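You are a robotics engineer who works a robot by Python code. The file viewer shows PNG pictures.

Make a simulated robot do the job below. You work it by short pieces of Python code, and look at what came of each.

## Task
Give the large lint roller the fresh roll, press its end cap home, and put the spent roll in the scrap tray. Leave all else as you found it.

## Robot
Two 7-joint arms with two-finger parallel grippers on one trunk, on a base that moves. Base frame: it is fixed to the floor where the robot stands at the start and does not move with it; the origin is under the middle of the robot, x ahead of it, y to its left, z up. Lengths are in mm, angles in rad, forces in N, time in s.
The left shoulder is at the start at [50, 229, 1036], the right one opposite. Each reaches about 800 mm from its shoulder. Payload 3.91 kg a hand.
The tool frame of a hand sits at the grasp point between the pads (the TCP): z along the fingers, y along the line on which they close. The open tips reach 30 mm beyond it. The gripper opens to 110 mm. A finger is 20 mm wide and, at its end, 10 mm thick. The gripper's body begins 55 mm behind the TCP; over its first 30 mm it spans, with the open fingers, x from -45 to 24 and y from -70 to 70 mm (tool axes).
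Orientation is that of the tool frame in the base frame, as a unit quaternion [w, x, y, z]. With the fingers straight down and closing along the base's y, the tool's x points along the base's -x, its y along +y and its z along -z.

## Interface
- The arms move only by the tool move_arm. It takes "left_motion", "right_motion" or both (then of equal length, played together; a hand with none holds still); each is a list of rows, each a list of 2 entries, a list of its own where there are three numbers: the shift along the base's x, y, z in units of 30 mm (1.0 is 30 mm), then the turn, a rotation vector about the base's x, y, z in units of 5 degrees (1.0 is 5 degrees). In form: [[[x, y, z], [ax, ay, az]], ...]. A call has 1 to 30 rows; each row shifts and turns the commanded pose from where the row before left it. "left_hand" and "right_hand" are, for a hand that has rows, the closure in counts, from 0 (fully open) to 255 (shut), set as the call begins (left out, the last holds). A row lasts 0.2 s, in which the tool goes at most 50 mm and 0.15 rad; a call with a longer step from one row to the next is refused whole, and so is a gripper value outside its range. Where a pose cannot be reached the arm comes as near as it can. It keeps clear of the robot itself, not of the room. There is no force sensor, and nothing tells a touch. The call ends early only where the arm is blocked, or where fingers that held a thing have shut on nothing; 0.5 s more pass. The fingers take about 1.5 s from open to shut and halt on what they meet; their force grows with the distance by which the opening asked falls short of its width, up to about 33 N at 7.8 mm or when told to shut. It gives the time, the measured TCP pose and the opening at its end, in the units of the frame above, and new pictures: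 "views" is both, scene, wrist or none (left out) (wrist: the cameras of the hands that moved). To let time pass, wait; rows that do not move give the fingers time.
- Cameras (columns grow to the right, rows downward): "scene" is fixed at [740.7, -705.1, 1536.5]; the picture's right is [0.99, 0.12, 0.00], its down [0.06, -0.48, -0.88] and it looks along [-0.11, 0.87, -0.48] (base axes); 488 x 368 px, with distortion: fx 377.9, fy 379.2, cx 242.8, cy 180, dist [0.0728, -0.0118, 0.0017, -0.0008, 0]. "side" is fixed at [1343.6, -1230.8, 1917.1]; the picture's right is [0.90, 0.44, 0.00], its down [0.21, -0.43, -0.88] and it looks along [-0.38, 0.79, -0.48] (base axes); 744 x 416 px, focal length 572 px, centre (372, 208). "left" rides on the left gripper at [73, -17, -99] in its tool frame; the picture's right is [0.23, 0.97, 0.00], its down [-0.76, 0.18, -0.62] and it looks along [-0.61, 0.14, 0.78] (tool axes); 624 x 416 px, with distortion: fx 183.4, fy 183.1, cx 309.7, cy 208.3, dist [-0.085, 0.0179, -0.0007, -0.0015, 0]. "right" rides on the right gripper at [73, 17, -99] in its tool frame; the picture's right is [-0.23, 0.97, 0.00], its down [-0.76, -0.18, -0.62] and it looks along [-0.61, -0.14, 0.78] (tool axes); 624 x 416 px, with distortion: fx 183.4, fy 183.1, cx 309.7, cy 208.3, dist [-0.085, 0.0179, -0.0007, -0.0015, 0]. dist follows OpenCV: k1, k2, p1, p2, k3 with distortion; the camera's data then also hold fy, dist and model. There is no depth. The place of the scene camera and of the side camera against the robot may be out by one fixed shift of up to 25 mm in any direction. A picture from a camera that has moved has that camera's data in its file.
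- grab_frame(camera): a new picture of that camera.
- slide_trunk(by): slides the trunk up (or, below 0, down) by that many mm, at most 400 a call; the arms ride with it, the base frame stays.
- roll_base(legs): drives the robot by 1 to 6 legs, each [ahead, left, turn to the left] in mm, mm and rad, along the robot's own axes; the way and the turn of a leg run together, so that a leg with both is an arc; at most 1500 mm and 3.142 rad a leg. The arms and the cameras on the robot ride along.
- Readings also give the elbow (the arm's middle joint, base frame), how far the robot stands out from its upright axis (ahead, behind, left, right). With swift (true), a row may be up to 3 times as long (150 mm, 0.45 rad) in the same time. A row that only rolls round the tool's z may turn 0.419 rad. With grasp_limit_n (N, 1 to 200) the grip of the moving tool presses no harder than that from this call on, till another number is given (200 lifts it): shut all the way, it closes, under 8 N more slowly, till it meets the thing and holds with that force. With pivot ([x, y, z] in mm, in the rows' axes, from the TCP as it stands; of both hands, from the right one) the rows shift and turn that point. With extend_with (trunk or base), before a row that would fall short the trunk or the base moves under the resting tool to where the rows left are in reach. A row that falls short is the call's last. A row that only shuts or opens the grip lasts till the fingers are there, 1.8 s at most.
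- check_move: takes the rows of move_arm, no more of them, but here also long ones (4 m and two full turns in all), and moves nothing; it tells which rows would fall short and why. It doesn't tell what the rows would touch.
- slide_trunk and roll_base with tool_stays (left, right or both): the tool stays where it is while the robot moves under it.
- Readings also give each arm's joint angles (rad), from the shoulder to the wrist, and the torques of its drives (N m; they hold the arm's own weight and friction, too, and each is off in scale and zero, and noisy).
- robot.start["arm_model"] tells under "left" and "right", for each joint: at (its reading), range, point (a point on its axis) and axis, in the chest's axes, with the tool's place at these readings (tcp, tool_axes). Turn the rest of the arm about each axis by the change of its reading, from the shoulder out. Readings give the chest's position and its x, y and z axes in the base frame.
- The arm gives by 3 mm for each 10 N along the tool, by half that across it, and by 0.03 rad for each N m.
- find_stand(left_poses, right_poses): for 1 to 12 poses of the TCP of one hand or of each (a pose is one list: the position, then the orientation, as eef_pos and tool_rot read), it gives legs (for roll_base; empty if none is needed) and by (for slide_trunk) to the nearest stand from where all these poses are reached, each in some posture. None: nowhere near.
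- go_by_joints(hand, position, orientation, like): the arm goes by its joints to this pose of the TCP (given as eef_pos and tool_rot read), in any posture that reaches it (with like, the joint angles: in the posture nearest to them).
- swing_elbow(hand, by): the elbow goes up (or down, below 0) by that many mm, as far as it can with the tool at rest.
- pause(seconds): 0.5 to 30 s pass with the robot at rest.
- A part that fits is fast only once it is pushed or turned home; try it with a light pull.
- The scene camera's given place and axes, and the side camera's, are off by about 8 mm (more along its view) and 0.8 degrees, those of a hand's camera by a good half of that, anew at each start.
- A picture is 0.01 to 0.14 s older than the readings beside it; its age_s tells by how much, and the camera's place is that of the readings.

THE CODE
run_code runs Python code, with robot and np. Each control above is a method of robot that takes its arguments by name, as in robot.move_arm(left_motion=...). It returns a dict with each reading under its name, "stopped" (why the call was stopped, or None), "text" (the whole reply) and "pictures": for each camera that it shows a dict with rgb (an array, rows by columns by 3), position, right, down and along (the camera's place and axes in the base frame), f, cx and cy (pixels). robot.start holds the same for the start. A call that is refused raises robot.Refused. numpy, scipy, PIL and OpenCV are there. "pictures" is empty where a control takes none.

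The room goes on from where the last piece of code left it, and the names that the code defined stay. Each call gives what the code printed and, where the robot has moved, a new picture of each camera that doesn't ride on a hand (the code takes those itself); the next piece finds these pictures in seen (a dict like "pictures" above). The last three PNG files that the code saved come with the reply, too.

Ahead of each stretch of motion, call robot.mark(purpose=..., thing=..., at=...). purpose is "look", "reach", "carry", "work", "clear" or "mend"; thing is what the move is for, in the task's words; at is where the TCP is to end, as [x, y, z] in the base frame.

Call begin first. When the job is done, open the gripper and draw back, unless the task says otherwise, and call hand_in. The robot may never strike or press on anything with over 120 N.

Request:
begin()

```text
The code runs in /workdir/runs/start0.
t: 0.0
left_eef_pos: [249.6, 376.8, 1130.3]
left_tool_rot: [0.0, 0.0, 1.0, -0.001]
left_gripper_width: 110.0
left_joint angles: [0.442, 2.173, 0.19, 1.943, 2.379, -1.913, 0.436]
left_joint torques: [1.48, 6.93, 3.62, -3.94, 0.0, -0.02, 0.05]
left_elbow: [-9.1, 481.7, 1205.1]
right_eef_pos: [398.3, -317.8, 1153.4]
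right_tool_rot: [0.0, 0.0, 1.0, 0.0]
right_gripper_width: 110.0
right_joint angles: [2.557, 0.892, -1.963, 1.499, -0.993, 2.011, -2.525]
right_joint torques: [9.28, -5.76, 4.05, -0.83, 0.09, -0.2, 0.15]
right_elbow: [169.3, -457.4, 1205.7]
trunk travel left (down, up): [-256.0, 247.0]
robot x, y, heading: [0.7, 2.5, 0.002]
stands out: [447.0, 295.0, 555.0, 528.0]
chest position: [0.5, 0.9, 1035.3]
chest axes: [[1.0, 0.0, 0.0], [0.0, 1.0, 0.0], [0.0, 0.0, 1.0]]
at 0 s; pictures: scene, side
```

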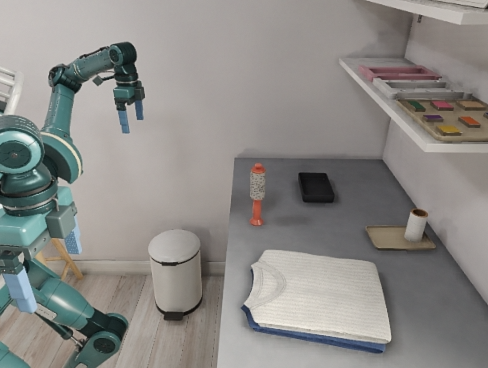

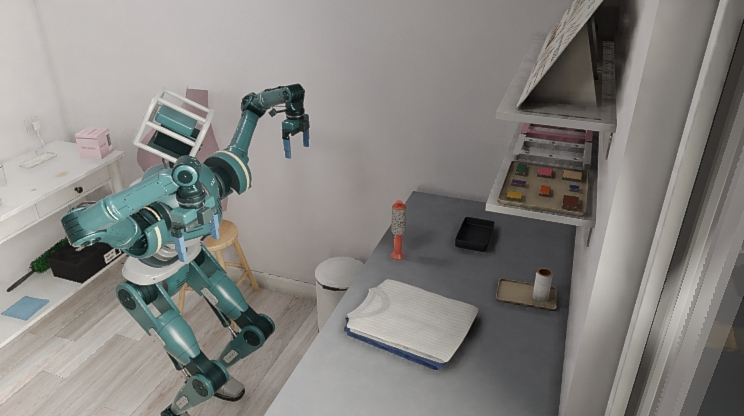

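```python
from PIL import Image
import cv2
print(robot.start.keys())
print(robot.start['arm_model'])
P={}
for c in ['scene','side','left','right']:
    r=robot.grab_frame(camera=c)
    P[c]=r['pictures'][c]
    print(c,{k:v for k,v in P[c].items() if k!='rgb'})
def crop(p,box,s,name):
    im=Image.fromarray(p['rgb'] if isinstance(p,dict) else p).crop(box)
    im=im.resize((int(im.width*s),int(im.height*s)),Image.BICUBIC); im.save(name)
crop(P['scene'],(220,140,460,290),5,'a.png')
crop(P['side'],(370,180,590,330),5,'b.png')
Image.fromarray(np.vstack([P['left']['rgb'],P['right']['rgb']])).save('c.png')
```

```text
dict_keys(['stopped', 'text', 't', 'left_eef_pos', 'left_tool_rot', 'left_gripper_width', 'left_joint angles', 'left_joint torques', 'left_elbow', 'right_eef_pos', 'right_tool_rot', 'right_gripper_width', 'right_joint angles', 'right_joint torques', 'right_elbow', 'trunk travel left (down, up)', 'robot x, y, heading', 'stands out', 'chest position', 'chest axes', 'pictures', 'arm_model'])
{'left': {'at': [0.44104, 2.17311, 0.19024, 1.94238, 2.37836, -1.91323, 0.4372], 'range': [[-1.15192, 2.96706], [-0.40143, 2.56563], [-2.56563, 2.56563], [0.03491, 2.51327], [-2.86234, 2.86234], [-2.00713, 2.00713], [-3.00197, 3.00197]], 'point': [[50.0, 164.6, 0.0], [50.0, 229.0, 0.0], [27.5, 305.6, 47.7], [-8.5, 482.3, 170.0], [74.8, 458.6, 215.9], [248.9, 377.2, 284.4], [248.9, 377.2, 229.4]], 'axis': [[0.0, -1.0, 0.0], [0.9043, 0.0, 0.4268], [0.2418, -0.824, -0.5124], [0.5163, 0.5564, -0.651], [-0.8533, 0.399, -0.3357], [-0.4235, -0.9059, -0.0001], [-0.0001, -0.0001, 1.0]], 'slides': [False, False, False, False, False, False, False], 'tcp': [248.9, 377.2, 94.4], 'tool_axes': [[-1.0, 0.0002, -0.0001], [0.0002, 1.0, 0.0001], [0.0001, 0.0001, -1.0]]}, 'right': {'at': [2.55726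, 0.89186, -1.96332, 1.49889, -0.99274, 2.00992, -2.52584], 'range': [[-1.15192, 2.96706], [-0.40143, 2.56563], [-2.56563, 2.56563], [0.03491, 2.51327], [-2.86234, 2.86234], [-2.00713, 2.00713], [-3.00197, 3.00197]], 'point': [[50.0, -164.6, 0.0], [50.0, -229.0, 0.0], [82.2, -301.4, 48.7], [171.7, -458.6, 170.2], [248.5, -424.8, 220.9], [399.2, -318.2, 307.6], [399.2, -318.2, 252.6]], 'axis': [[0.0, -1.0, 0.0], [0.8341, 0.0, -0.5516], [0.3464, -0.7782, 0.5238], [-0.6064, 0.2402, 0.758], [0.7388, 0.5228, 0.4253], [-0.5777, 0.8163, 0.0], [0.0001, 0.0001, -1.0]], 'slides': [False, False, False, False, False, False, False], 'tcp': [399.2, -318.1, 117.6], 'tool_axes': [[-1.0, -0.0001, -0.0001], [-0.0001, 1.0, 0.0001], [0.0001, 0.0001, -1.0]]}}
scene {'position': array([ 740.7, -705.1, 1536.5]), 'right': array([0.9922, 0.1246, 0.    ]), 'down': array([ 0.0601, -0.4787, -0.8759]), 'along': array([-0.1091,  0.8691, -0.4825]), 'f': 377.9, 'cx': 242.8, 'cy': 180.0, 'fy': 379.2, 'dist': array([ 0.0728, -0.0118,  0.0017, -0.0008,  0.    ]), 'model': 'radial', 'age_s': 0.089}
side {'position': array([ 1343.6, -1230.8,  1917.1]), 'right': array([0.8999, 0.4361, 0.    ]), 'down': array([ 0.2106, -0.4346, -0.8756]), 'along': array([-0.3818,  0.788 , -0.483 ]), 'f': 571.5, 'cx': 372.0, 'cy': 208.0, 'age_s': 0.084}
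left {'position': array([ 176.5,  360.6, 1229. ]), 'right': array([-2.268e-01,  9.740e-01,  1.000e-04]), 'down': array([0.7611, 0.1771, 0.624 ]), 'along': array([ 0.6077,  0.1416, -0.7814]), 'f': 183.4, 'cx': 309.7, 'cy': 208.3, 'fy': 183.1, 'dist': array([-0.085 ,  0.0179, -0.0007, -0.0015,  0.    ]), 'model': 'radial', 'age_s': 0.077}
right {'position': array([ 326.1, -301.1, 1252.7]), 'right': array([2.281e-01, 9.737e-01, 2.000e-04]), 'down': array([ 0.7611, -0.1785,  0.6237]), 'along': array([ 0.6073, -0.1421, -0.7817]), 'f': 183.4, 'cx': 309.7, 'cy': 208.3, 'fy': 183.1, 'dist': array([-0.085 ,  0.0179, -0.0007, -0.0015,  0.    ]), 'model': 'radial', 'age_s': 0.093}
at 0 s; pictures: a.png, b.png, c.png
```

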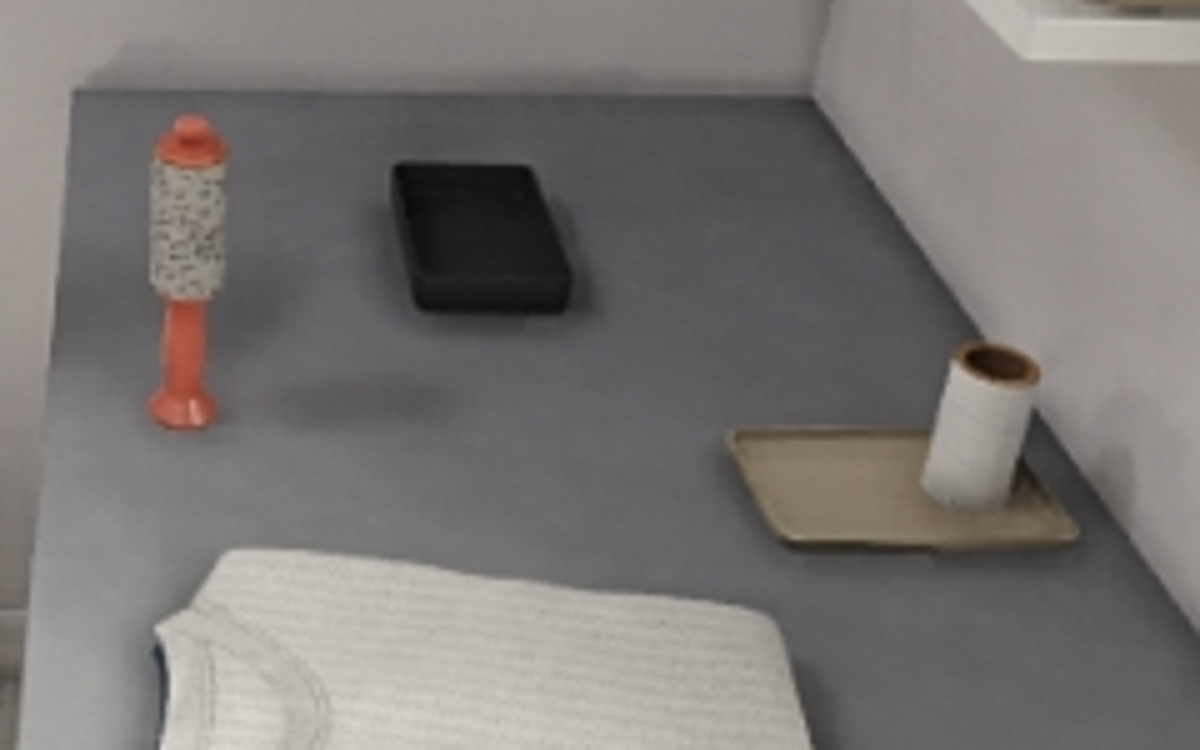

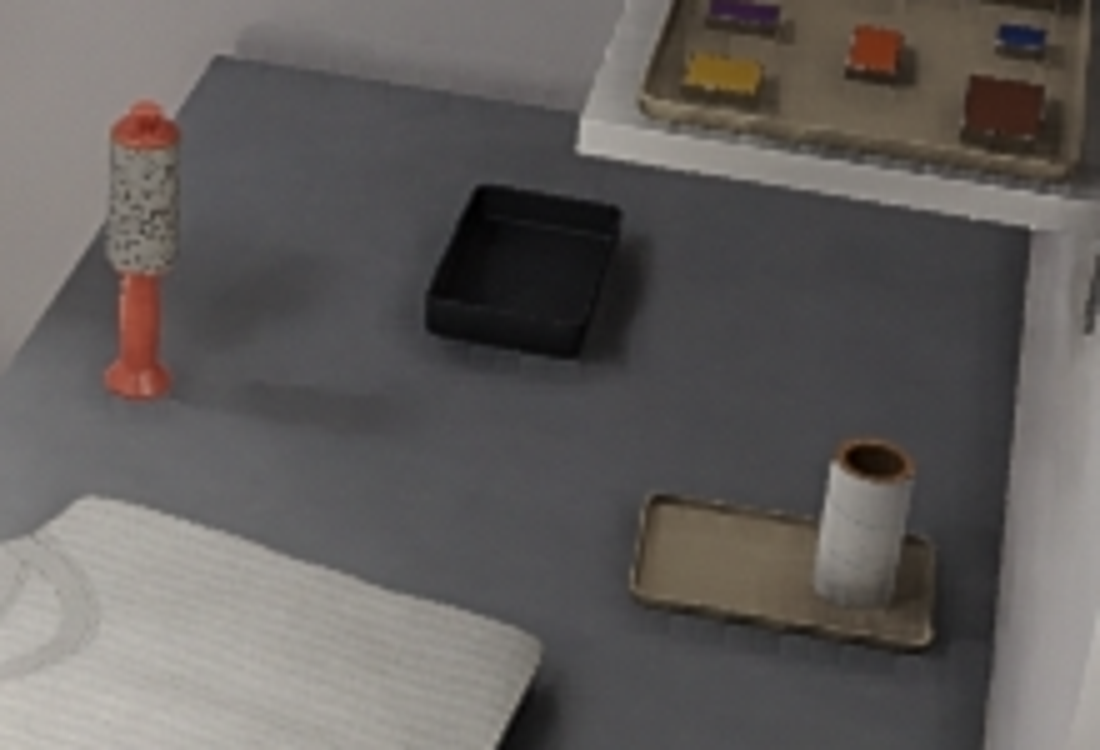

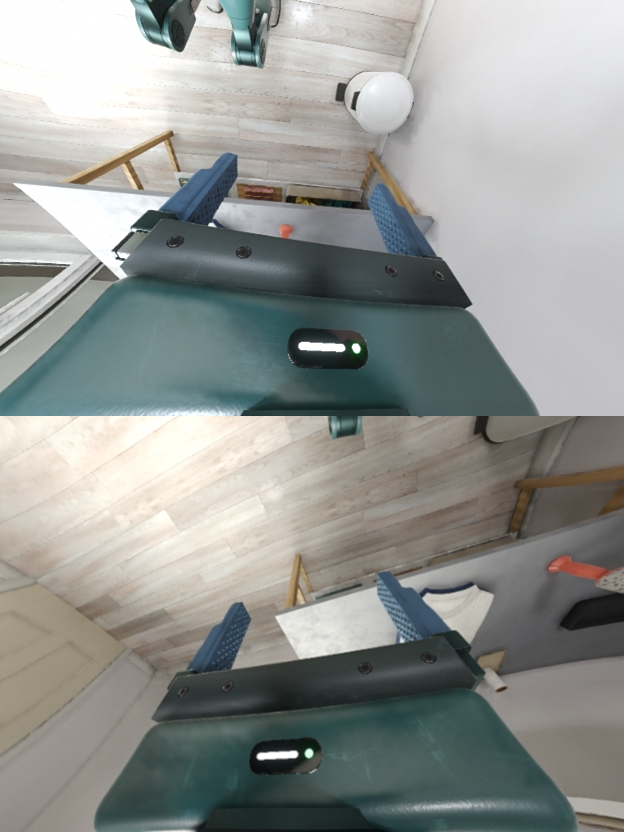

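```python
from scipy.spatial.transform import Rotation as Rot
np.set_printoptions(precision=1,suppress=True)
def ray(p,u,v):
    K=np.array([[p['f'],0,p['cx']],[0,p.get('fy',p['f']),p['cy']],[0,0,1]])
    d=np.array(p.get('dist',np.zeros(5)),float)
    xy=cv2.undistortPointsIter(np.array([[[u,v]]],float),K,d,None,None,(cv2.TERM_CRITERIA_COUNT|cv2.TERM_CRITERIA_EPS,100,1e-9))[0,0]
    w=xy[0]*np.array(p['right'])+xy[1]*np.array(p['down'])+np.array(p['along'])
    return np.array(p['position'],float),w/np.linalg.norm(w)
def proj(p,X):
    X=np.atleast_2d(np.array(X,float))-p['position']
    c=np.stack([X@p['right'],X@p['down'],X@p['along']],1)
    K=np.array([[p['f'],0,p['cx']],[0,p.get('fy',p['f']),p['cy']],[0,0,1]])
    d=np.array(p.get('dist',np.zeros(5)),float)
    return cv2.projectPoints(c,np.zeros(3),np.zeros(3),K,d)[0][:,0]
def tri(*rays):
    A=np.zeros((3,3));b=np.zeros(3)
    for o,d in rays:
        M=np.eye(3)-np.outer(d,d);A+=M;b+=M@o
    X=np.linalg.solve(A,b)
    return X,[round(float(np.linalg.norm(np.cross(X-o,d))),1) for o,d in rays]
def onz(p,u,v,z):
    o,d=ray(p,u,v);return o+d*(z-o[2])/d[2]
A=lambda x,y:ray(P['scene'],220+x/5-.5,140+y/5-.5)
B=lambda x,y:ray(P['side'],370+x/5-.5,180+y/5-.5)
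for n,a,b in [('knob top',(192,122),(147,106)),('cap',(192,150),(146,132)),('foot',(183,410),(138,381)),('fresh top',(995,363),(875,460)),('fresh bot',(966,487),(855,587)),
 ('black FL',(393,164),(478,184)),('black FR',(530,166),(624,205)),('black NL',(414,277),(426,297)),('black NR',(573,279),(586,324)),
 ('tan FL',(727,430),(648,493)),('tan NL',(785,545),(630,600)),('tan NR',(1082,543),(932,645)),('table FL',(74,90),(217,57)),('shelf corner',(1027,58),(578,152))]:
    print(n,*tri(A(*a),B(*b)))
crop(P['scene'],(237,155,277,235),12,'a.png')
crop(P['side'],(378,190,418,270),12,'b.png')
crop(P['right'],(440,110,624,290),6,'c.png')
```

```text
knob top [651.8 414.7 971.3] [7.0, 7.0]
cap [652.2 413.6 951. ] [7.0, 7.0]
foot [647.5 425.2 731.6] [7.4, 7.4]
fresh top [1180.8  403.4  835.5] [5.6, 5.6]
fresh bot [1182.8  402.6  734.4] [6.9, 6.9]
black FL [799.2 767.2 764.8] [8.1, 8.1]
black FR [916.7 783.2 764.2] [6.3, 6.3]
black NL [815.1 591.1 758.1] [7.2, 7.2]
black NR [937.9 600.9 761. ] [6.3, 6.3]
tan FL [1031.6  436.9  741.9] [7.1, 7.1]
tan NL [1050.9  321.9  735. ] [6.8, 6.8]
tan NR [1241.   355.3  735.7] [3.6, 3.6]
table FL [491.8 956.6 726.8] [9.4, 9.4]
shelf corner [1036.5   88.  1188.6] [5.1, 5.1]
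at 0 s; pictures: a.png, b.png, c.png
```

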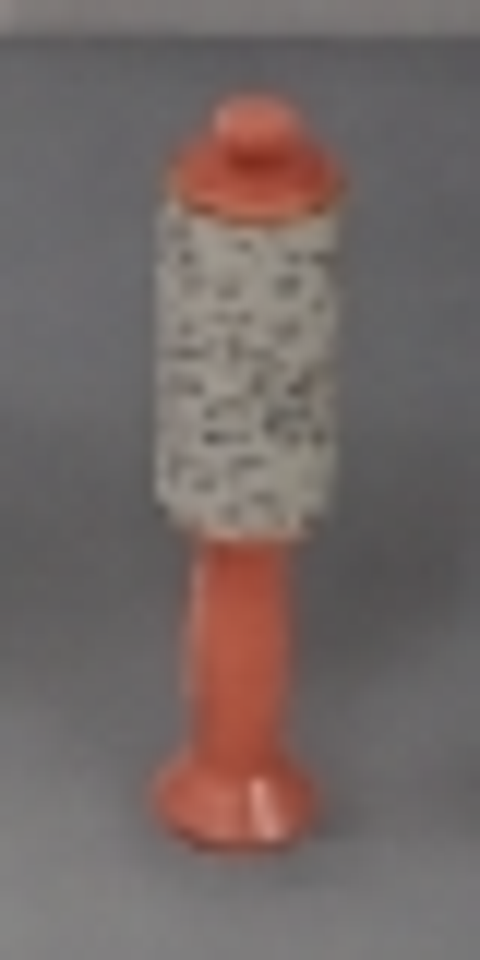

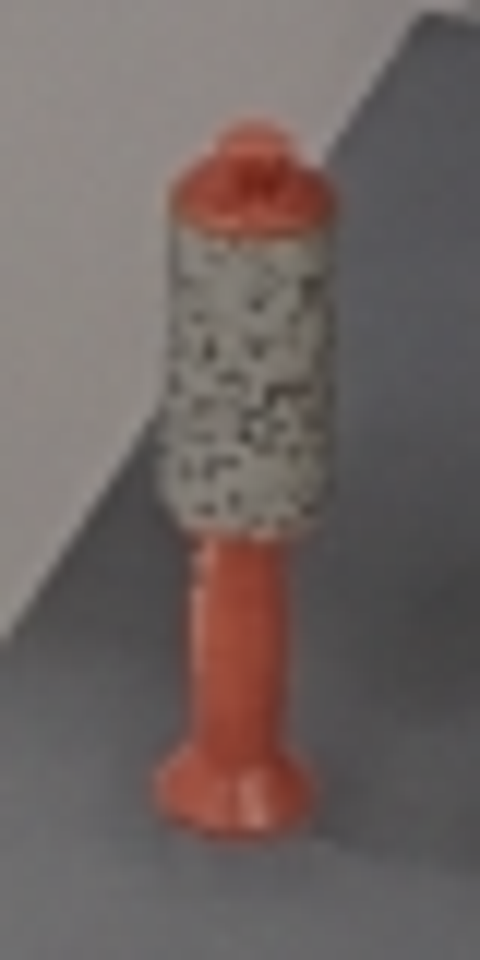

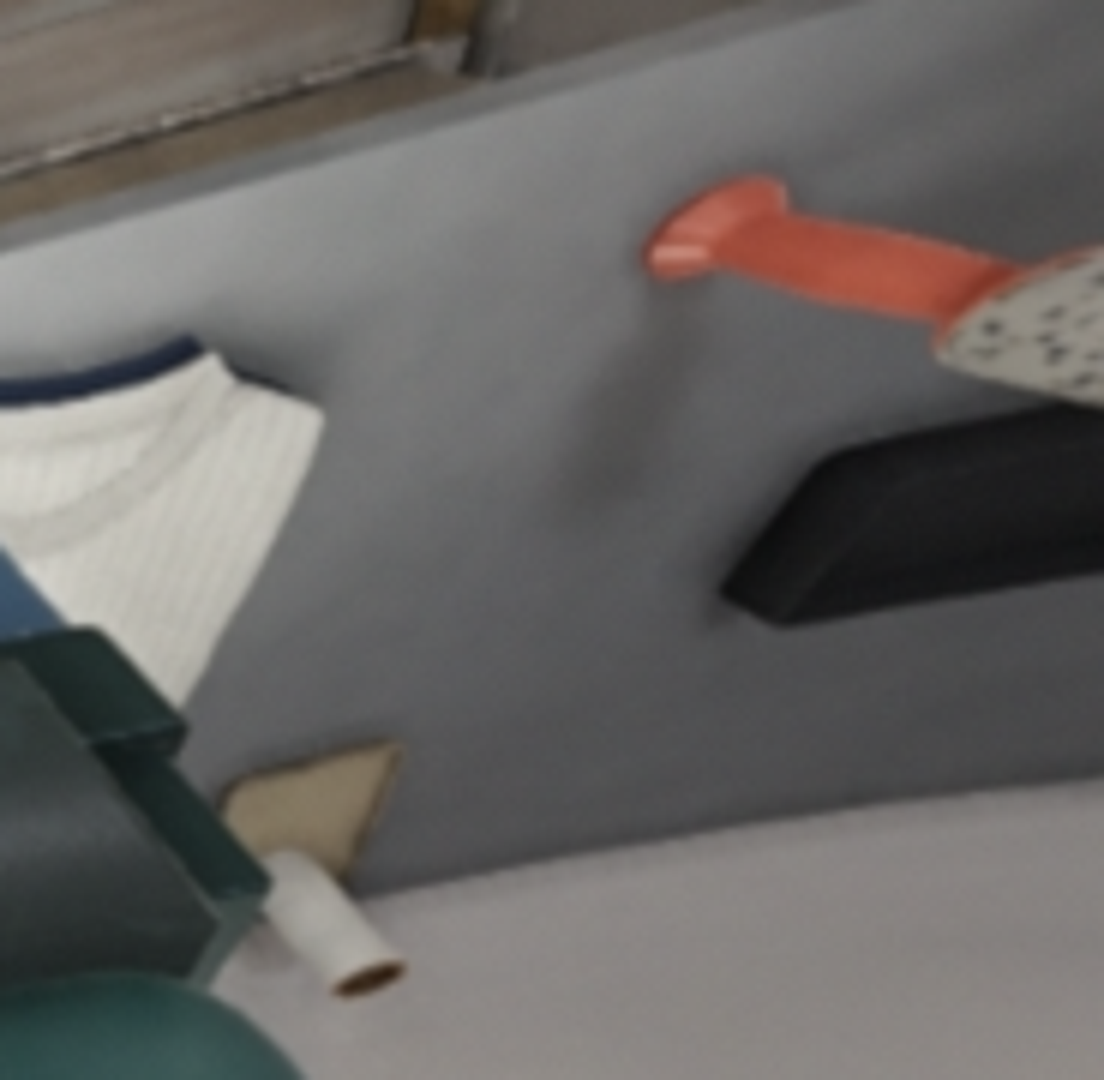

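```python
crop(P['scene'],(0,0,488,368),3,'a.png')
crop(P['side'],(0,0,744,416),2.2,'b.png')
crop(P['left'],(100,0,460,260),4,'c.png')
```

```text
at 0 s; pictures: a.png, b.png, c.png
```

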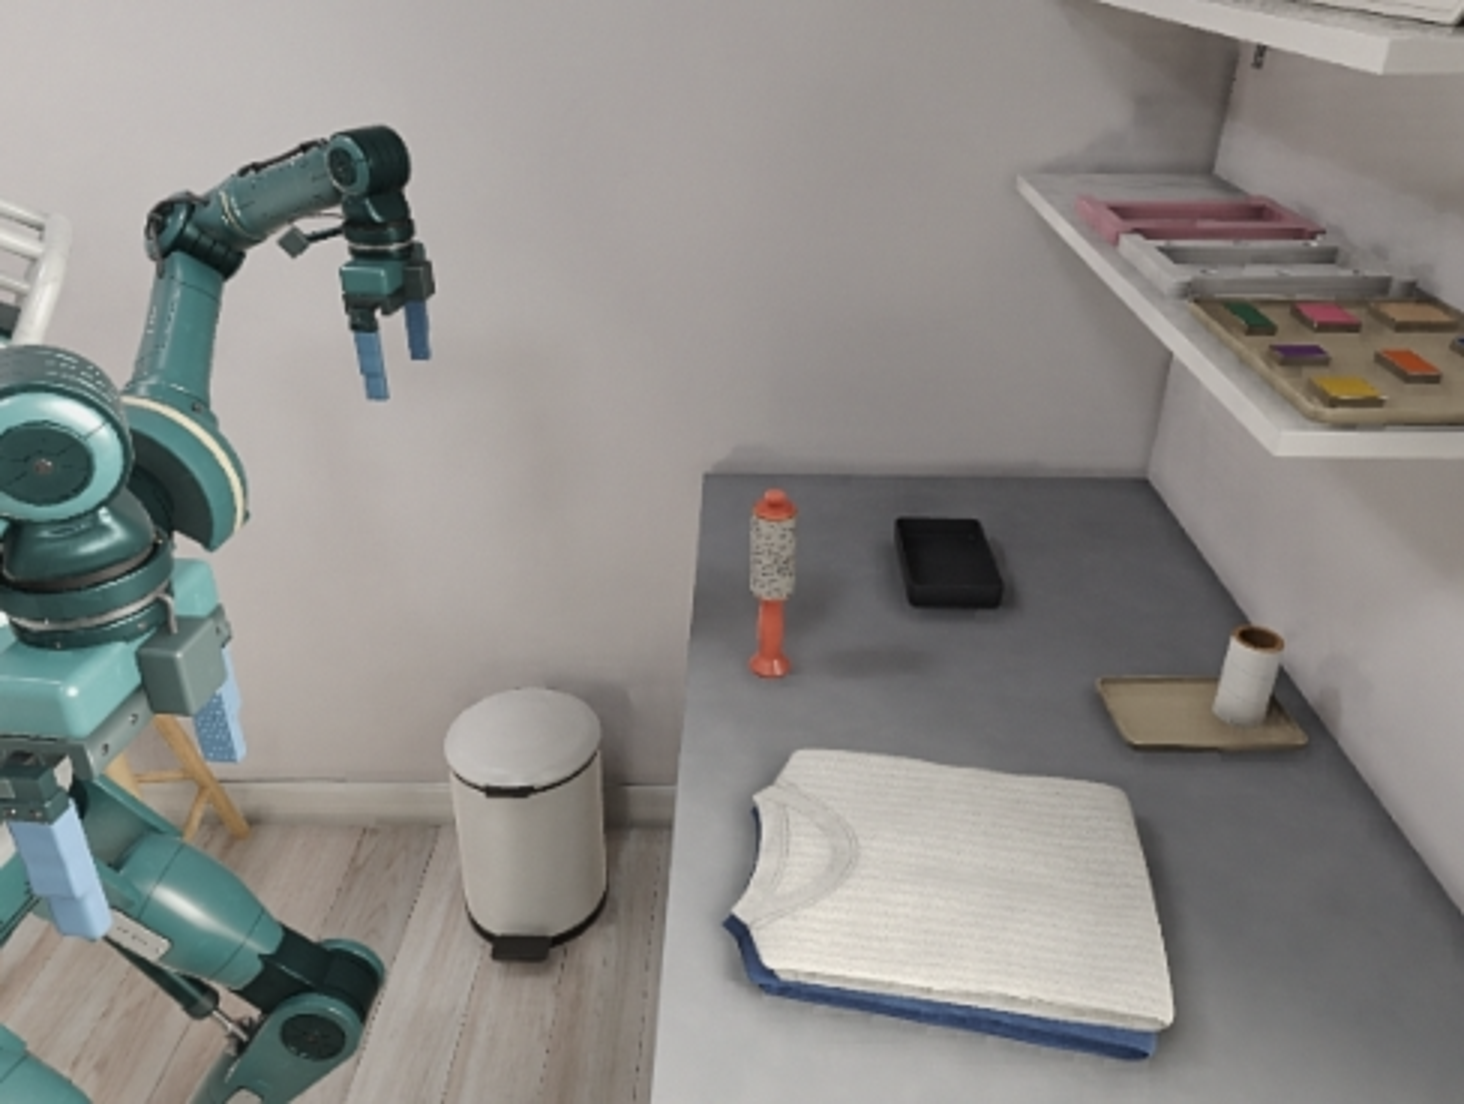

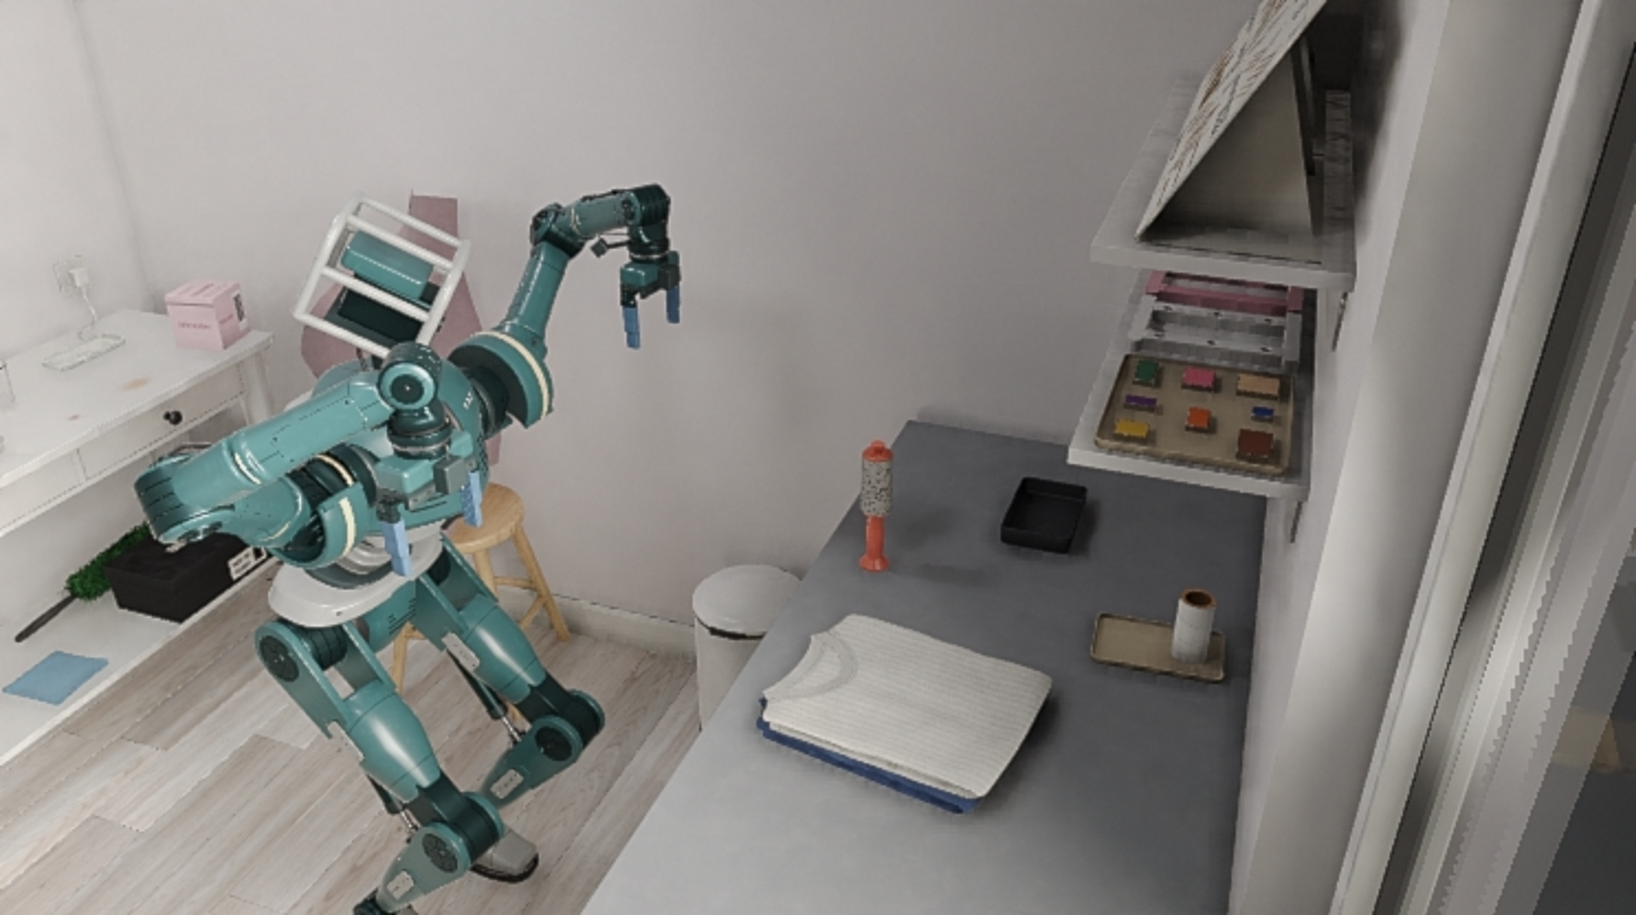

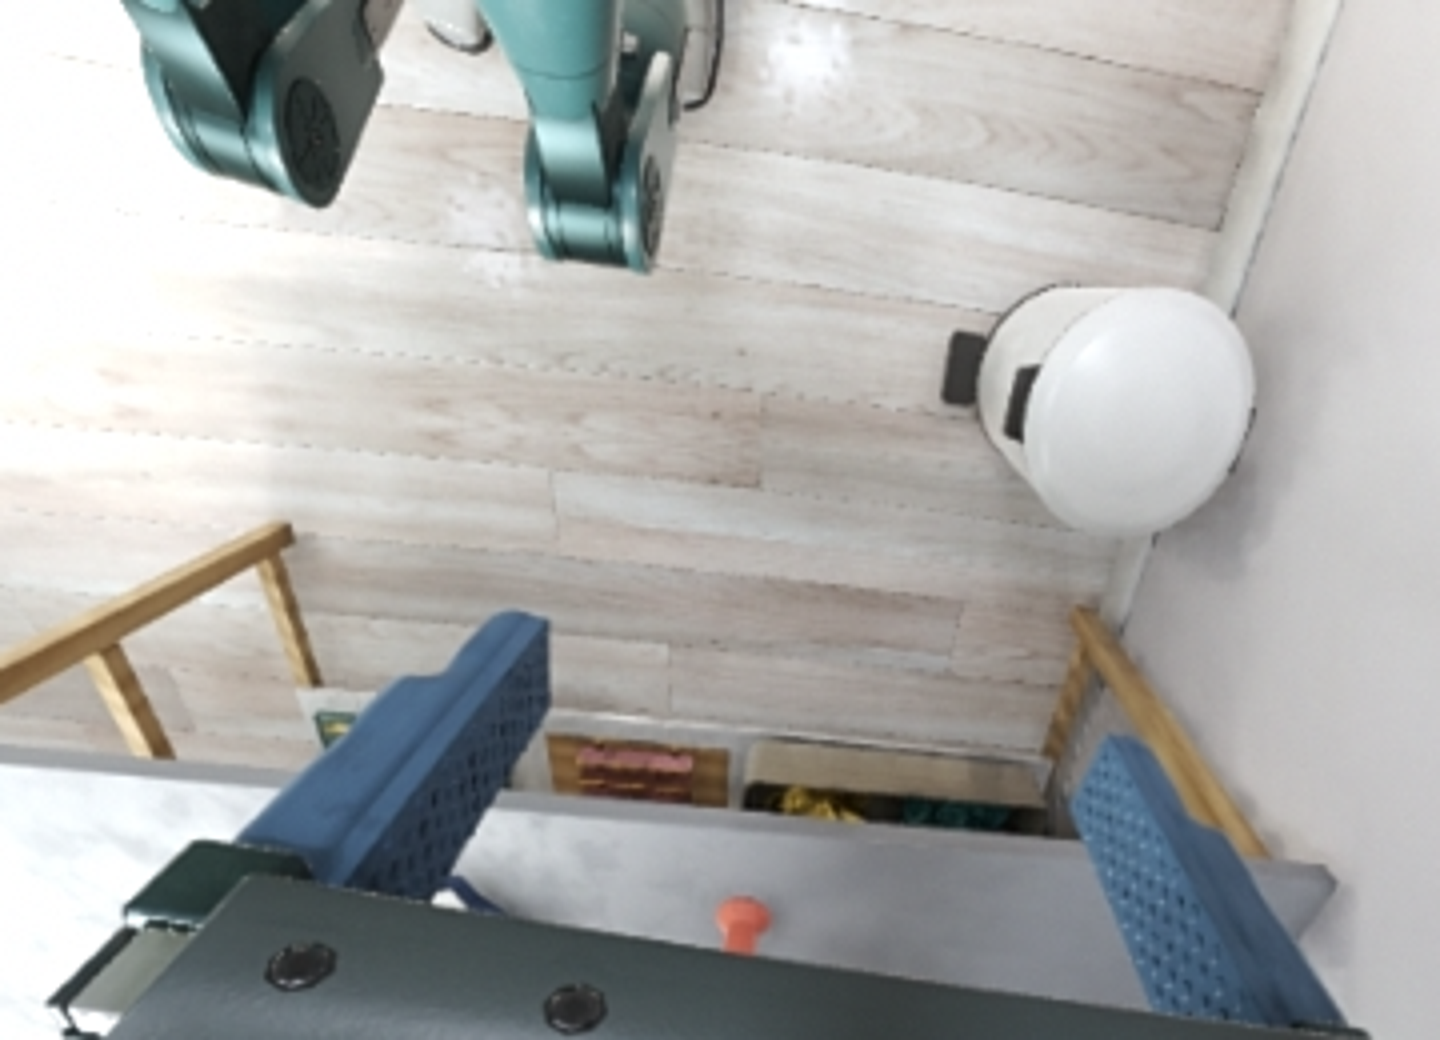

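```python
from scipy.optimize import least_squares
S3=lambda x,y:(x/3-.5,y/3-.5)
D2=lambda x,y:(x/2.2-.5,y/2.2-.5)
S5=lambda x,y:(220+x/5-.5,140+y/5-.5)
D5=lambda x,y:(370+x/5-.5,180+y/5-.5)
L4=lambda x,y:(100+x/4-.5,y/4-.5)
R6=lambda x,y:(440+x/6-.5,110+y/6-.5)
known=[([249.6,376.8-60,1100.3],{'scene':S3(378,398),'side':D2(634,346)}),
([249.6,376.8+60,1100.3],{'scene':S3(421,358),'side':D2(673,321)}),
([398.3,-317.8-60,1123.4],{'scene':S3(88,933),'side':D2(402,573)}),
([398.3,-317.8+60,1123.4],{'scene':S3(226,758),'side':D2(474,525)})]
for X,o in known:
    for c in o: print(c,proj(P[c],X),o[c])
pts={'foot':{'scene':S5(183,410),'side':D5(138,381),'left':L4(744,917),'right':R6(715,226)},
'knob':{'scene':S5(192,122),'side':D5(147,106)},
'ftop':{'scene':S5(995,363),'side':D5(875,460),'right':R6(369,978)},
'tabFL':{'scene':S5(74,90),'side':D5(217,57),'left':L4(1337,882)},
'tanFL':{'scene':S5(727,428),'side':D5(648,491),'right':R6(404,741)},
'blkNR':{'scene':S5(573,279),'side':D5(586,324),'right':R6(780,628)},
'blkNL':{'scene':S5(414,277),'side':D5(426,297)},
'blkFL':{'scene':S5(393,164),'side':D5(478,184)},
'blkFR':{'scene':S5(530,166),'side':D5(624,205)},
'tanNL':{'scene':S5(785,545),'side':D5(630,600)},
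'tanNR':{'scene':S5(1082,543),'side':D5(932,645)},
'shelf':{'scene':S5(1027,58),'side':D5(578,152)},
'shelf2':{'scene':S3(1382,72),'side':D2(1092,260)},
'collar':{'scene':S5(156,628),'side':D2(812,637),'right':R6(213,352)},
}
cams=['scene','side','left','right']
def adj(p,x):
    q=dict(p);R=Rot.from_rotvec(x[3:]).as_matrix()
    q['position']=p['position']+x[:3]
    for k in ['right','down','along']:q[k]=R@p[k]
    return q
names=list(pts)
x0=np.concatenate([np.zeros(24)]+[tri(*[ray(P[c],*uv) for c,uv in pts[n].items()])[0] for n in names])
def res(x):
    Q={c:adj(P[c],x[6*i:6*i+6]) for i,c in enumerate(cams)}
    r=[]
    for X,o in known:
        for c in o:r+=list((proj(Q[c],X)[0]-o[c])/1.0)
    for j,n in enumerate(names):
        for c,uv in pts[n].items(): r+=list((proj(Q[c],x[24+3*j:27+3*j])[0]-uv)/0.7)
    for i,c in enumerate(cams):
        r+=list(x[6*i:6*i+3]/(14 if i<2 else 3));r+=list(x[6*i+3:6*i+6]/(0.01 if i<2 else .006))
    return np.array(r)
s=least_squares(res,x0,x_scale='jac')
print(s.cost)
Q={c:adj(P[c],s.x[6*i:6*i+6]) for i,c in enumerate(cams)}
CX={c:s.x[6*i:6*i+6] for i,c in enumerate(cams)}
for i,c in enumerate(cams):print(c,s.x[6*i:6*i+3],np.degrees(s.x[6*i+3:6*i+6]))
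for j,n in enumerate(names):print(n,s.x[24+3*j:27+3*j])
```

```text
scene [[123.8 134.7]] (125.5, 132.16666666666666)
side [[284.9 155.2]] (287.68181818181813, 156.77272727272725)
scene [[138.3 121.1]] (139.83333333333334, 118.83333333333333)
side [[302.9 143.5]] (305.4090909090909, 145.4090909090909)
scene [[ 18.8 319. ]] (28.833333333333332, 310.5)
side [[178.9 258.5]] (182.22727272727272, 259.95454545454544)
scene [[ 67.9 258.7]] (74.83333333333333, 252.16666666666666)
side [[210.7 235.6]] (214.95454545454544, 238.13636363636363)
5.06498869607384
scene [ -6.4 -16.    3. ] [-0.2 -0.3 -0.2]
side [-6.3 -1.2 -2.4] [0.1 0.3 0. ]
left [-0.4 -0.2 -0.2] [ 0.   0.1 -0. ]
right [ 0.1  0.7 -0.3] [-0.1 -0.   0.1]
foot [651.5 381.5 758.8]
knob [652.3 384.8 984.4]
ftop [1172.   361.3  857.9]
tabFL [499.  904.9 750. ]
tanFL [1025.8  394.4  766.6]
blkNR [934.9 553.9 786.7]
blkNL [814.8 545.4 782. ]
blkFL [799.6 718.3 787.9]
blkFR [914.5 732.6 788.1]
tanNL [1044.7  281.1  760.3]
tanNR [1230.3  312.   761.9]
shelf [1031.3   64.4 1197.8]
shelf2 [1033.1   69.2 1447. ]
collar [657.8 131.1 778.1]
at 0 s; pictures: none, as the robot has not moved
```

```python
e=[onz(Q['scene'],*S3(x,y),750) for x,y in [(704,476),(680,760),(652,1100)]]+[onz(Q['side'],*D2(x,y),750) for x,y in [(910,421),(583,912)]]
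print(np.array(e))
w=[onz(Q['scene'],*S3(x,y),750) for x,y in [(1148,480),(1460,912)]];print(w)
print(onz(Q['scene'],*S3(1018,177),1220),onz(Q['scene'],*S3(1280,430),1220))
for n,a,b in [('shirtFL',(797,751),(850,616)),('shirtFR',(1124,790),(1050,680)),('shirtNR',(1170,1022),(982,795)),('kneeL',(313,1033),(552,742))]:
    print(n,*tri(ray(Q['scene'],*S3(*a)),ray(Q['side'],*D2(*b))))
def overlay(p,curves,box,s,name,dots=False):
    im=Image.fromarray(p['rgb']).crop(box);im=np.array(im.resize((int(im.width*s),int(im.height*s)),Image.BICUBIC))
    cols=[(0,255,0),(255,255,0),(0,200,255),(255,0,255),(255,0,0),(255,255,255)]
    for i,c in enumerate(curves):
        uv=(proj(p,c)+.5-np.array(box[:2]))*s
        if dots:
            for u in uv: cv2.circle(im,(int(u[0]),int(u[1])),1,cols[i%6],-1)
        else: cv2.polylines(im,[uv.astype(np.int32)],False,cols[i%6],1)
    Image.fromarray(im).save(name)
def circ(c,r,n=60):
    t=np.linspace(0,2*np.pi,n);return np.array(c)+r*np.stack([np.cos(t),np.sin(t),0*t],1)
overlay(Q['side'],[circ([0,0,750],130),circ([0,0,850],130),np.array([[0,0,0],[0,0,1036]]),np.array([[0,-160,650],[300,-160,650]]),np.array([[0,100,650],[300,100,650]])],(40,70,330,416),3.5,'a.png')
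crop(P['right'],(0,0,624,300),2.5,'b.png')
```

```text
[[ 499.4  898.6  750. ]
 [ 571.2  210.7  750. ]
 [ 612.2 -174.4  750. ]
 [ 500.2  905.5  750. ]
 [ 635.  -426.4  750. ]]
[array([1197.4,  973.4,  750. ]), array([1292.1,  103.5,  750. ])]
[ 930.2  901.3 1220. ] [1026.8   57.6 1220. ]
shirtFL [695.8 186.3 793.3] [1.2, 1.2]
shirtFR [1012.7  170.8  792.6] [1.7, 1.7]
shirtNR [1001.1  -83.6  787.6] [0.6, 0.6]
kneeL [164.6  93.8 416.2] [1.3, 1.3]
at 0 s; pictures: a.png, b.png
```

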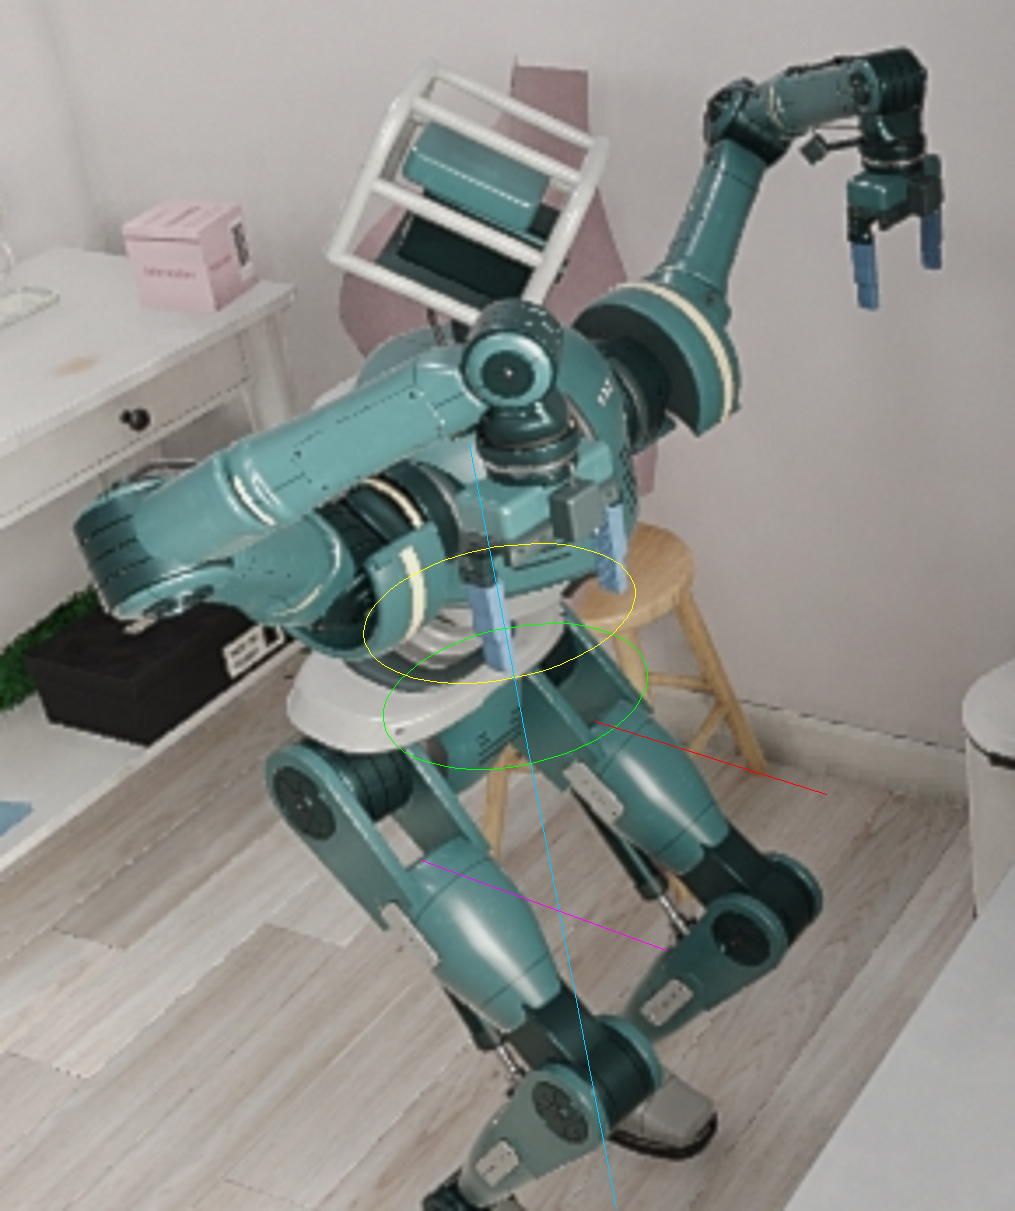

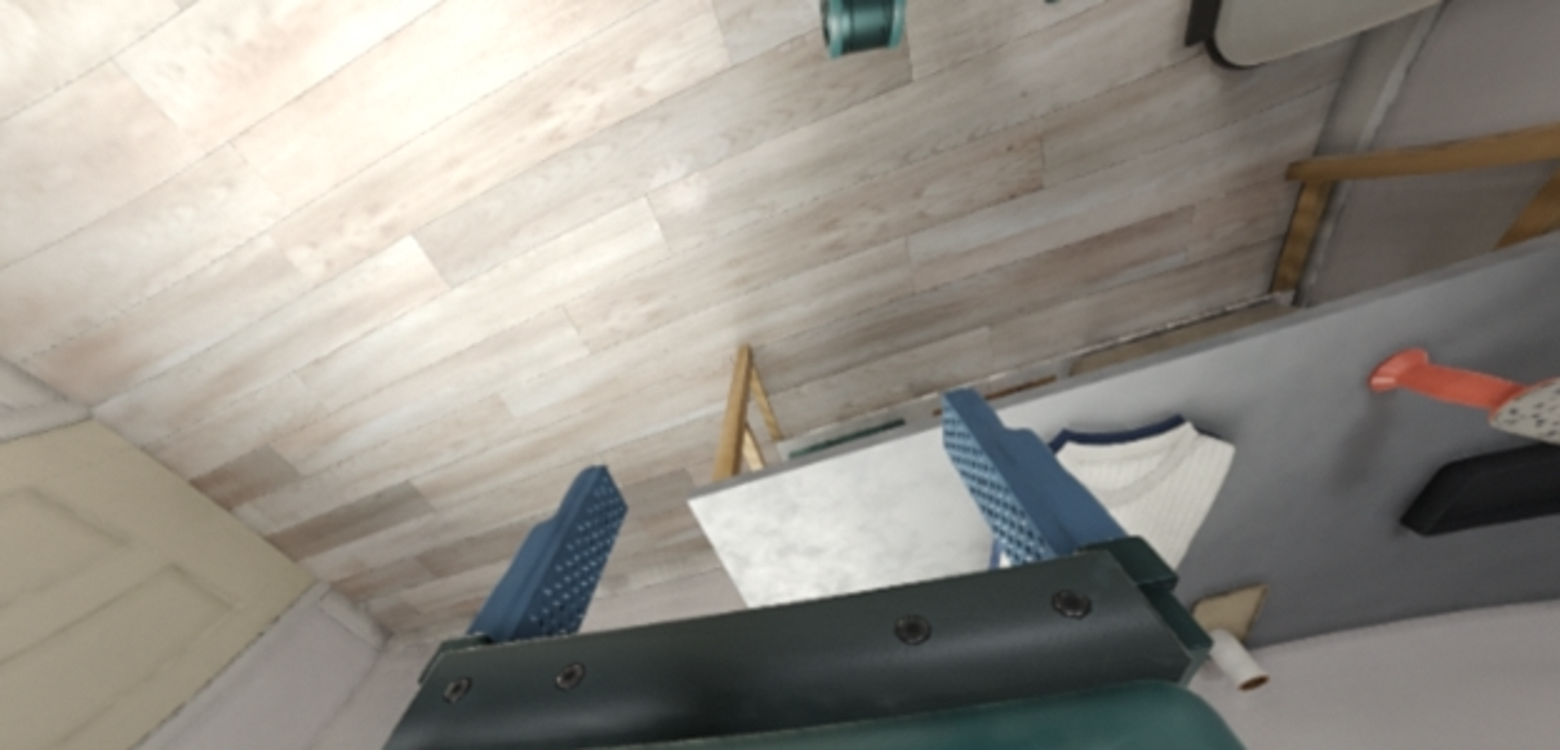

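```python
AM=robot.start['arm_model']
def fk(h,q):
    m=AM[h];R=np.eye(3);t=np.zeros(3);pts=[]
    for i in range(7):
        p=np.array(m['point'][i]);a=np.array(m['axis'][i]);a=a/np.linalg.norm(a)
        pts.append(R@p+t)
        Ri=Rot.from_rotvec(a*(q[i]-m['at'][i])).as_matrix()
        t=t+R@(p-Ri@p);R=R@Ri
    return R@np.array(m['tcp'])+t,R@np.array(m['tool_axes']).T,np.array(pts)
def ori(yaw,pitch):
    y,p=np.radians([yaw,pitch])
    z=np.array([np.cos(y)*np.cos(p),np.sin(y)*np.cos(p),-np.sin(p)])
    x=np.array([np.cos(y)*np.sin(p),np.sin(y)*np.sin(p),np.cos(p)])
    return np.stack([x,np.cross(z,x),z],1)
def q2R(q):return Rot.from_quat([q[1],q[2],q[3],q[0]]).as_matrix()
def R2q(R):
    q=Rot.from_matrix(R).as_quat();return [float(q[3]),float(q[0]),float(q[1]),float(q[2])]
Rz=lambda a:Rot.from_rotvec([0,0,a]).as_matrix()
def ik(h,p,R,q0,ez=None):
    lo,hi=np.array(AM[h]['range']).T
    def f(q):
        t,Rr,pts=fk(h,q)
        r=[*(t-p),*(200*Rot.from_matrix(Rr@R.T).as_rotvec()),*(0.3*(q-q0))]
        if ez is not None:r.append(0.05*(pts[3][2]-ez))
        return r
    s=least_squares(f,np.clip(q0,lo+1e-3,hi-1e-3),bounds=(lo,hi),max_nfev=60)
    return s.x,np.linalg.norm(s.fun[:6]),np.min(np.minimum(s.x-lo,hi-s.x))
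def iks(h,p,R,st,n=8,ez=None):
    c=np.array([st[0],st[1],st[3]]);W=Rz(np.radians(st[2]))
    lo,hi=np.array(AM[h]['range']).T;out=[]
    rng=np.random.default_rng(0)
    for k in range(n):
        q0=np.array(AM[h]['at']) if k==0 else rng.uniform(lo,hi)
        q,e,m=ik(h,W.T@(np.array(p)-c),W.T@R,q0,None if ez is None else ez-c[2])
        if e<1: out.append((q,m,W@fk(h,q)[2][3]+c))
    return out
np.set_printoptions(precision=2,suppress=True,linewidth=150)
st=(395,240,30,1036)
for h,p,y,pt,ez in [('left',(652,383,812),-45,10,950),('right',(652,383,975),100,45,1050),('right',(1172,361,830),30,45,1050)]:
    print(h,p,y,pt)
    for q,m,e in iks(h,p,ori(y,pt),st,ez=ez):print('  ',q,round(m,2),e)
print(onz(Q['left'],*L4(297,690),120),onz(Q['left'],*L4(1050,760),120),onz(Q['left'],*L4(285,532),0),onz(Q['left'],*L4(1140,410),430),onz(Q['left'],*L4(945,365),20))
```

```text
left (652, 383, 812) -45 10
   [ 0.46  0.9  -1.21  2.33  0.87 -0.19  3.  ] 0.0 [293.41 713.42 854.33]
   [ 1.19  0.89 -2.    2.33 -1.11 -0.32 -1.09] 0.19 [375.31 757.27 949.85]
   [-0.37 -0.4  -0.03  2.33 -2.14  1.63 -1.24] 0.0 [310.32 315.04 763.39]
   [-0.37 -0.4  -0.03  2.33 -2.14  1.63 -1.24] 0.0 [310.32 315.04 763.39]
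   [ 0.65  0.93 -1.41  2.33 -2.86  0.13  0.51] 0.0 [312.14 730.49 877.99]
   [ 0.65  0.93 -1.41  2.33 -2.86  0.13  0.51] 0.0 [312.14 730.49 878.  ]
right (652, 383, 975) 100 45
   [ 1.6   0.73 -1.26  2.49 -1.73  1.09  0.64] 0.02 [ 859.72   20.87 1050.1 ]
   [ 1.6   0.73 -1.26  2.49 -1.73  1.09  0.64] 0.02 [ 859.71   20.85 1050.16]
   [ 1.6   0.73 -1.26  2.49 -1.73  1.09  0.64] 0.02 [ 859.76   21.01 1049.7 ]
   [-1.15  2.37  1.51  2.49 -1.67  0.8   0.68] 0.0 [ 841.07    0.78 1131.17]
   [ 1.6   0.73 -1.26  2.49 -1.73  1.09  0.64] 0.02 [ 859.74   20.96 1049.85]
right (1172, 361, 830) 30 45
   [ 1.65  0.54 -2.04  0.99 -1.77  0.57  0.71] 0.53 [ 862.85   79.7  1049.87]
   [ 1.66  0.54 -2.05  0.98 -1.77  0.57  0.71] 0.52 [ 862.8    80.11 1050.74]
   [ 1.65  0.54 -2.03  0.99 -1.78  0.58  0.71] 0.54 [ 862.93   79.18 1048.73]
   [ 1.65  0.54 -2.03  0.99 -1.78  0.58  0.71] 0.54 [ 862.94   79.07 1048.47]
[ 935.14 -429.88  120.  ] [782.51 889.15 120.  ] [ 705.   -472.73    0.  ] [209.92 670.75 430.  ] [243.37 530.6   20.  ]
at 0 s; pictures: none, as the robot has not moved
```

```python
qR=np.array([1.6,0.73,-1.26,2.3,-1.73,1.09,0.64]);qL=np.array([1.19,0.89,-2.,2.2,-1.11,-0.5,-1.09])
def ikw(h,p,R,st,q0,ez=None):
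    c=np.array([st[0],st[1],st[3]]);W=Rz(np.radians(st[2]))
    q,e,m=ik(h,W.T@(np.array(p)-c),W.T@R,q0,None if ez is None else ez-c[2])
    return q,e,m,W@fk(h,q)[2][3]+c
for st in [(360,190,30,1036),(380,150,25,1036),(370,170,35,1036),(390,130,20,1036)]:
    print(st)
    for h,p,y,pt,ez in [('left',(652,383,812),-40,10,920),('right',(652,383,995),90,45,1050),('right',(652,383,995),150,90,1150),('right',(652,383,925),90,45,1050),('right',(652,383,1060),90,45,1050),('right',(866,637,830),70,45,1050),('right',(1172,361,830),30,45,1030)]:
        q,e,m,el=ikw(h,p,ori(y,pt),st,qL if h=='left' else qR,ez)
        print('  ',h,p,y,pt,q,round(e,1),round(m,2),el.round())
r=robot.check_move(right_motion=[[[0,0,-1],[0,0,-1]]]);print(r)
```

```text
(360, 190, 30, 1036)
   left (652, 383, 812) -40 10 [ 0.92  0.98 -1.6   2.23 -1.   -0.11 -1.2 ] 0.0 0.28 [296. 702. 920.]
   right (652, 383, 995) 90 45 [ 1.6   0.58 -1.22  2.31 -1.82  1.22  0.75] 0.0 0.21 [ 828.   18. 1050.]
   right (652, 383, 995) 150 90 [ 1.94  0.22 -1.48  1.77 -1.18  1.66 -0.51] 0.0 0.34 [ 789.  118. 1150.]
   right (652, 383, 925) 90 45 [ 1.62  0.62 -1.52  2.36 -2.05  1.02  0.85] 0.0 0.15 [ 828.    5. 1050.]
   right (652, 383, 1060) 90 45 [ 1.58  0.47 -0.96  2.2  -1.7   1.45  0.69] 0.0 0.31 [ 826.   51. 1050.]
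   right (866, 637, 830) 70 45 [ 1.65 -0.2  -2.14  0.74 -1.26  0.48  0.26] 0.0 0.2 [ 740.  234. 1049.]
   right (1172, 361, 830) 30 45 [ 1.58  0.13 -2.57  0.3  -0.65  0.54  0.07] 0.1 0.0 [ 800.  146. 1021.]
(380, 150, 25, 1036)
   left (652, 383, 812) -40 10 [ 0.51  1.21 -1.19  2.28 -2.86 -0.09  0.6 ] 0.0 0.0 [270. 665. 930.]
   right (652, 383, 995) 90 45 [ 1.6   0.32 -1.26  2.14 -1.89  1.23  0.74] 0.0 0.37 [ 828.   18. 1050.]
   right (652, 383, 995) 150 90 [ 1.94 -0.02 -1.47  1.55 -1.2   1.66 -0.57] 0.0 0.34 [ 772.  109. 1150.]
   right (652, 383, 925) 90 45 [ 1.61  0.36 -1.52  2.19 -2.06  1.02  0.85] 0.0 0.32 [ 829.    6. 1050.]
   right (652, 383, 1060) 90 45 [ 1.58  0.22 -1.02  2.05 -1.8   1.45  0.67] 0.0 0.46 [ 821.   46. 1050.]
   right (866, 637, 830) 70 45 [ 1.42 -0.4  -1.59  0.45 -1.76  0.63  0.12] 20.9 0.0 [712. 206. 994.]
   right (1172, 361, 830) 30 45 [ 1.41 -0.06 -1.03  0.13 -2.23  0.66  0.14] 17.7 0.09 [784. 126. 998.]
(370, 170, 35, 1036)
   left (652, 383, 812) -40 10 [ 0.98  0.95 -1.63  2.17 -2.22 -0.05  0.05] 0.0 0.34 [276. 676. 924.]
   right (652, 383, 995) 90 45 [ 1.6   0.58 -1.22  2.33 -1.87  1.28  0.84] 0.0 0.18 [ 851.   38. 1050.]
   right (652, 383, 995) 150 90 [ 1.95  0.25 -1.48  1.78 -1.18  1.66 -0.44] 0.0 0.34 [ 807.  128. 1150.]
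   right (652, 383, 925) 90 45 [ 1.62  0.63 -1.52  2.39 -2.1   1.07  0.95] 0.0 0.13 [ 852.   25. 1050.]
   right (652, 383, 1060) 90 45 [ 1.58  0.47 -0.95  2.23 -1.74  1.5   0.77] 0.0 0.29 [ 847.   71. 1050.]
   right (866, 637, 830) 70 45 [ 1.65 -0.11 -2.09  0.81 -1.46  0.5   0.44] 0.0 0.3 [ 764.  228. 1049.]
   right (1172, 361, 830) 30 45 [ 1.58  0.4  -1.98  0.65 -1.61  0.6   0.53] 0.0 0.58 [ 842.   93. 1029.]
(390, 130, 20, 1036)
   left (652, 383, 812) -40 10 [-0.04  1.34 -0.68  2.32 -2.86 -0.18  0.57] 0.2 0.0 [268. 647. 953.]
   right (652, 383, 995) 90 45 [ 1.6   0.16 -1.27  2.02 -1.9   1.21  0.7 ] 0.0 0.49 [ 816.    9. 1050.]
   right (652, 383, 995) 150 90 [ 1.95 -0.19 -1.46  1.39 -1.21  1.66 -0.65] 0.0 0.21 [ 750.  101. 1150.]
   right (652, 383, 925) 90 45 [ 1.61  0.2  -1.53  2.07 -2.05  1.    0.81] 0.0 0.44 [ 818.   -1. 1050.]
   right (652, 383, 1060) 90 45 [ 1.58  0.06 -1.04  1.93 -1.84  1.43  0.62] 0.0 0.46 [ 808.   36. 1050.]
   right (866, 637, 830) 70 45 [ 1.39 -0.4  -1.58  0.61 -1.91  0.57  0.25] 58.5 0.0 [724. 156. 985.]
   right (1172, 361, 830) 30 45 [ 1.42 -0.18 -1.24  0.13 -2.1   0.6   0.21] 37.7 0.1 [771. 103. 996.]
{'stopped': None, 'text': 'every row is in reach', 'every row is in reach': '', 'pictures': {}}
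at 0 s; pictures: scene, side
```

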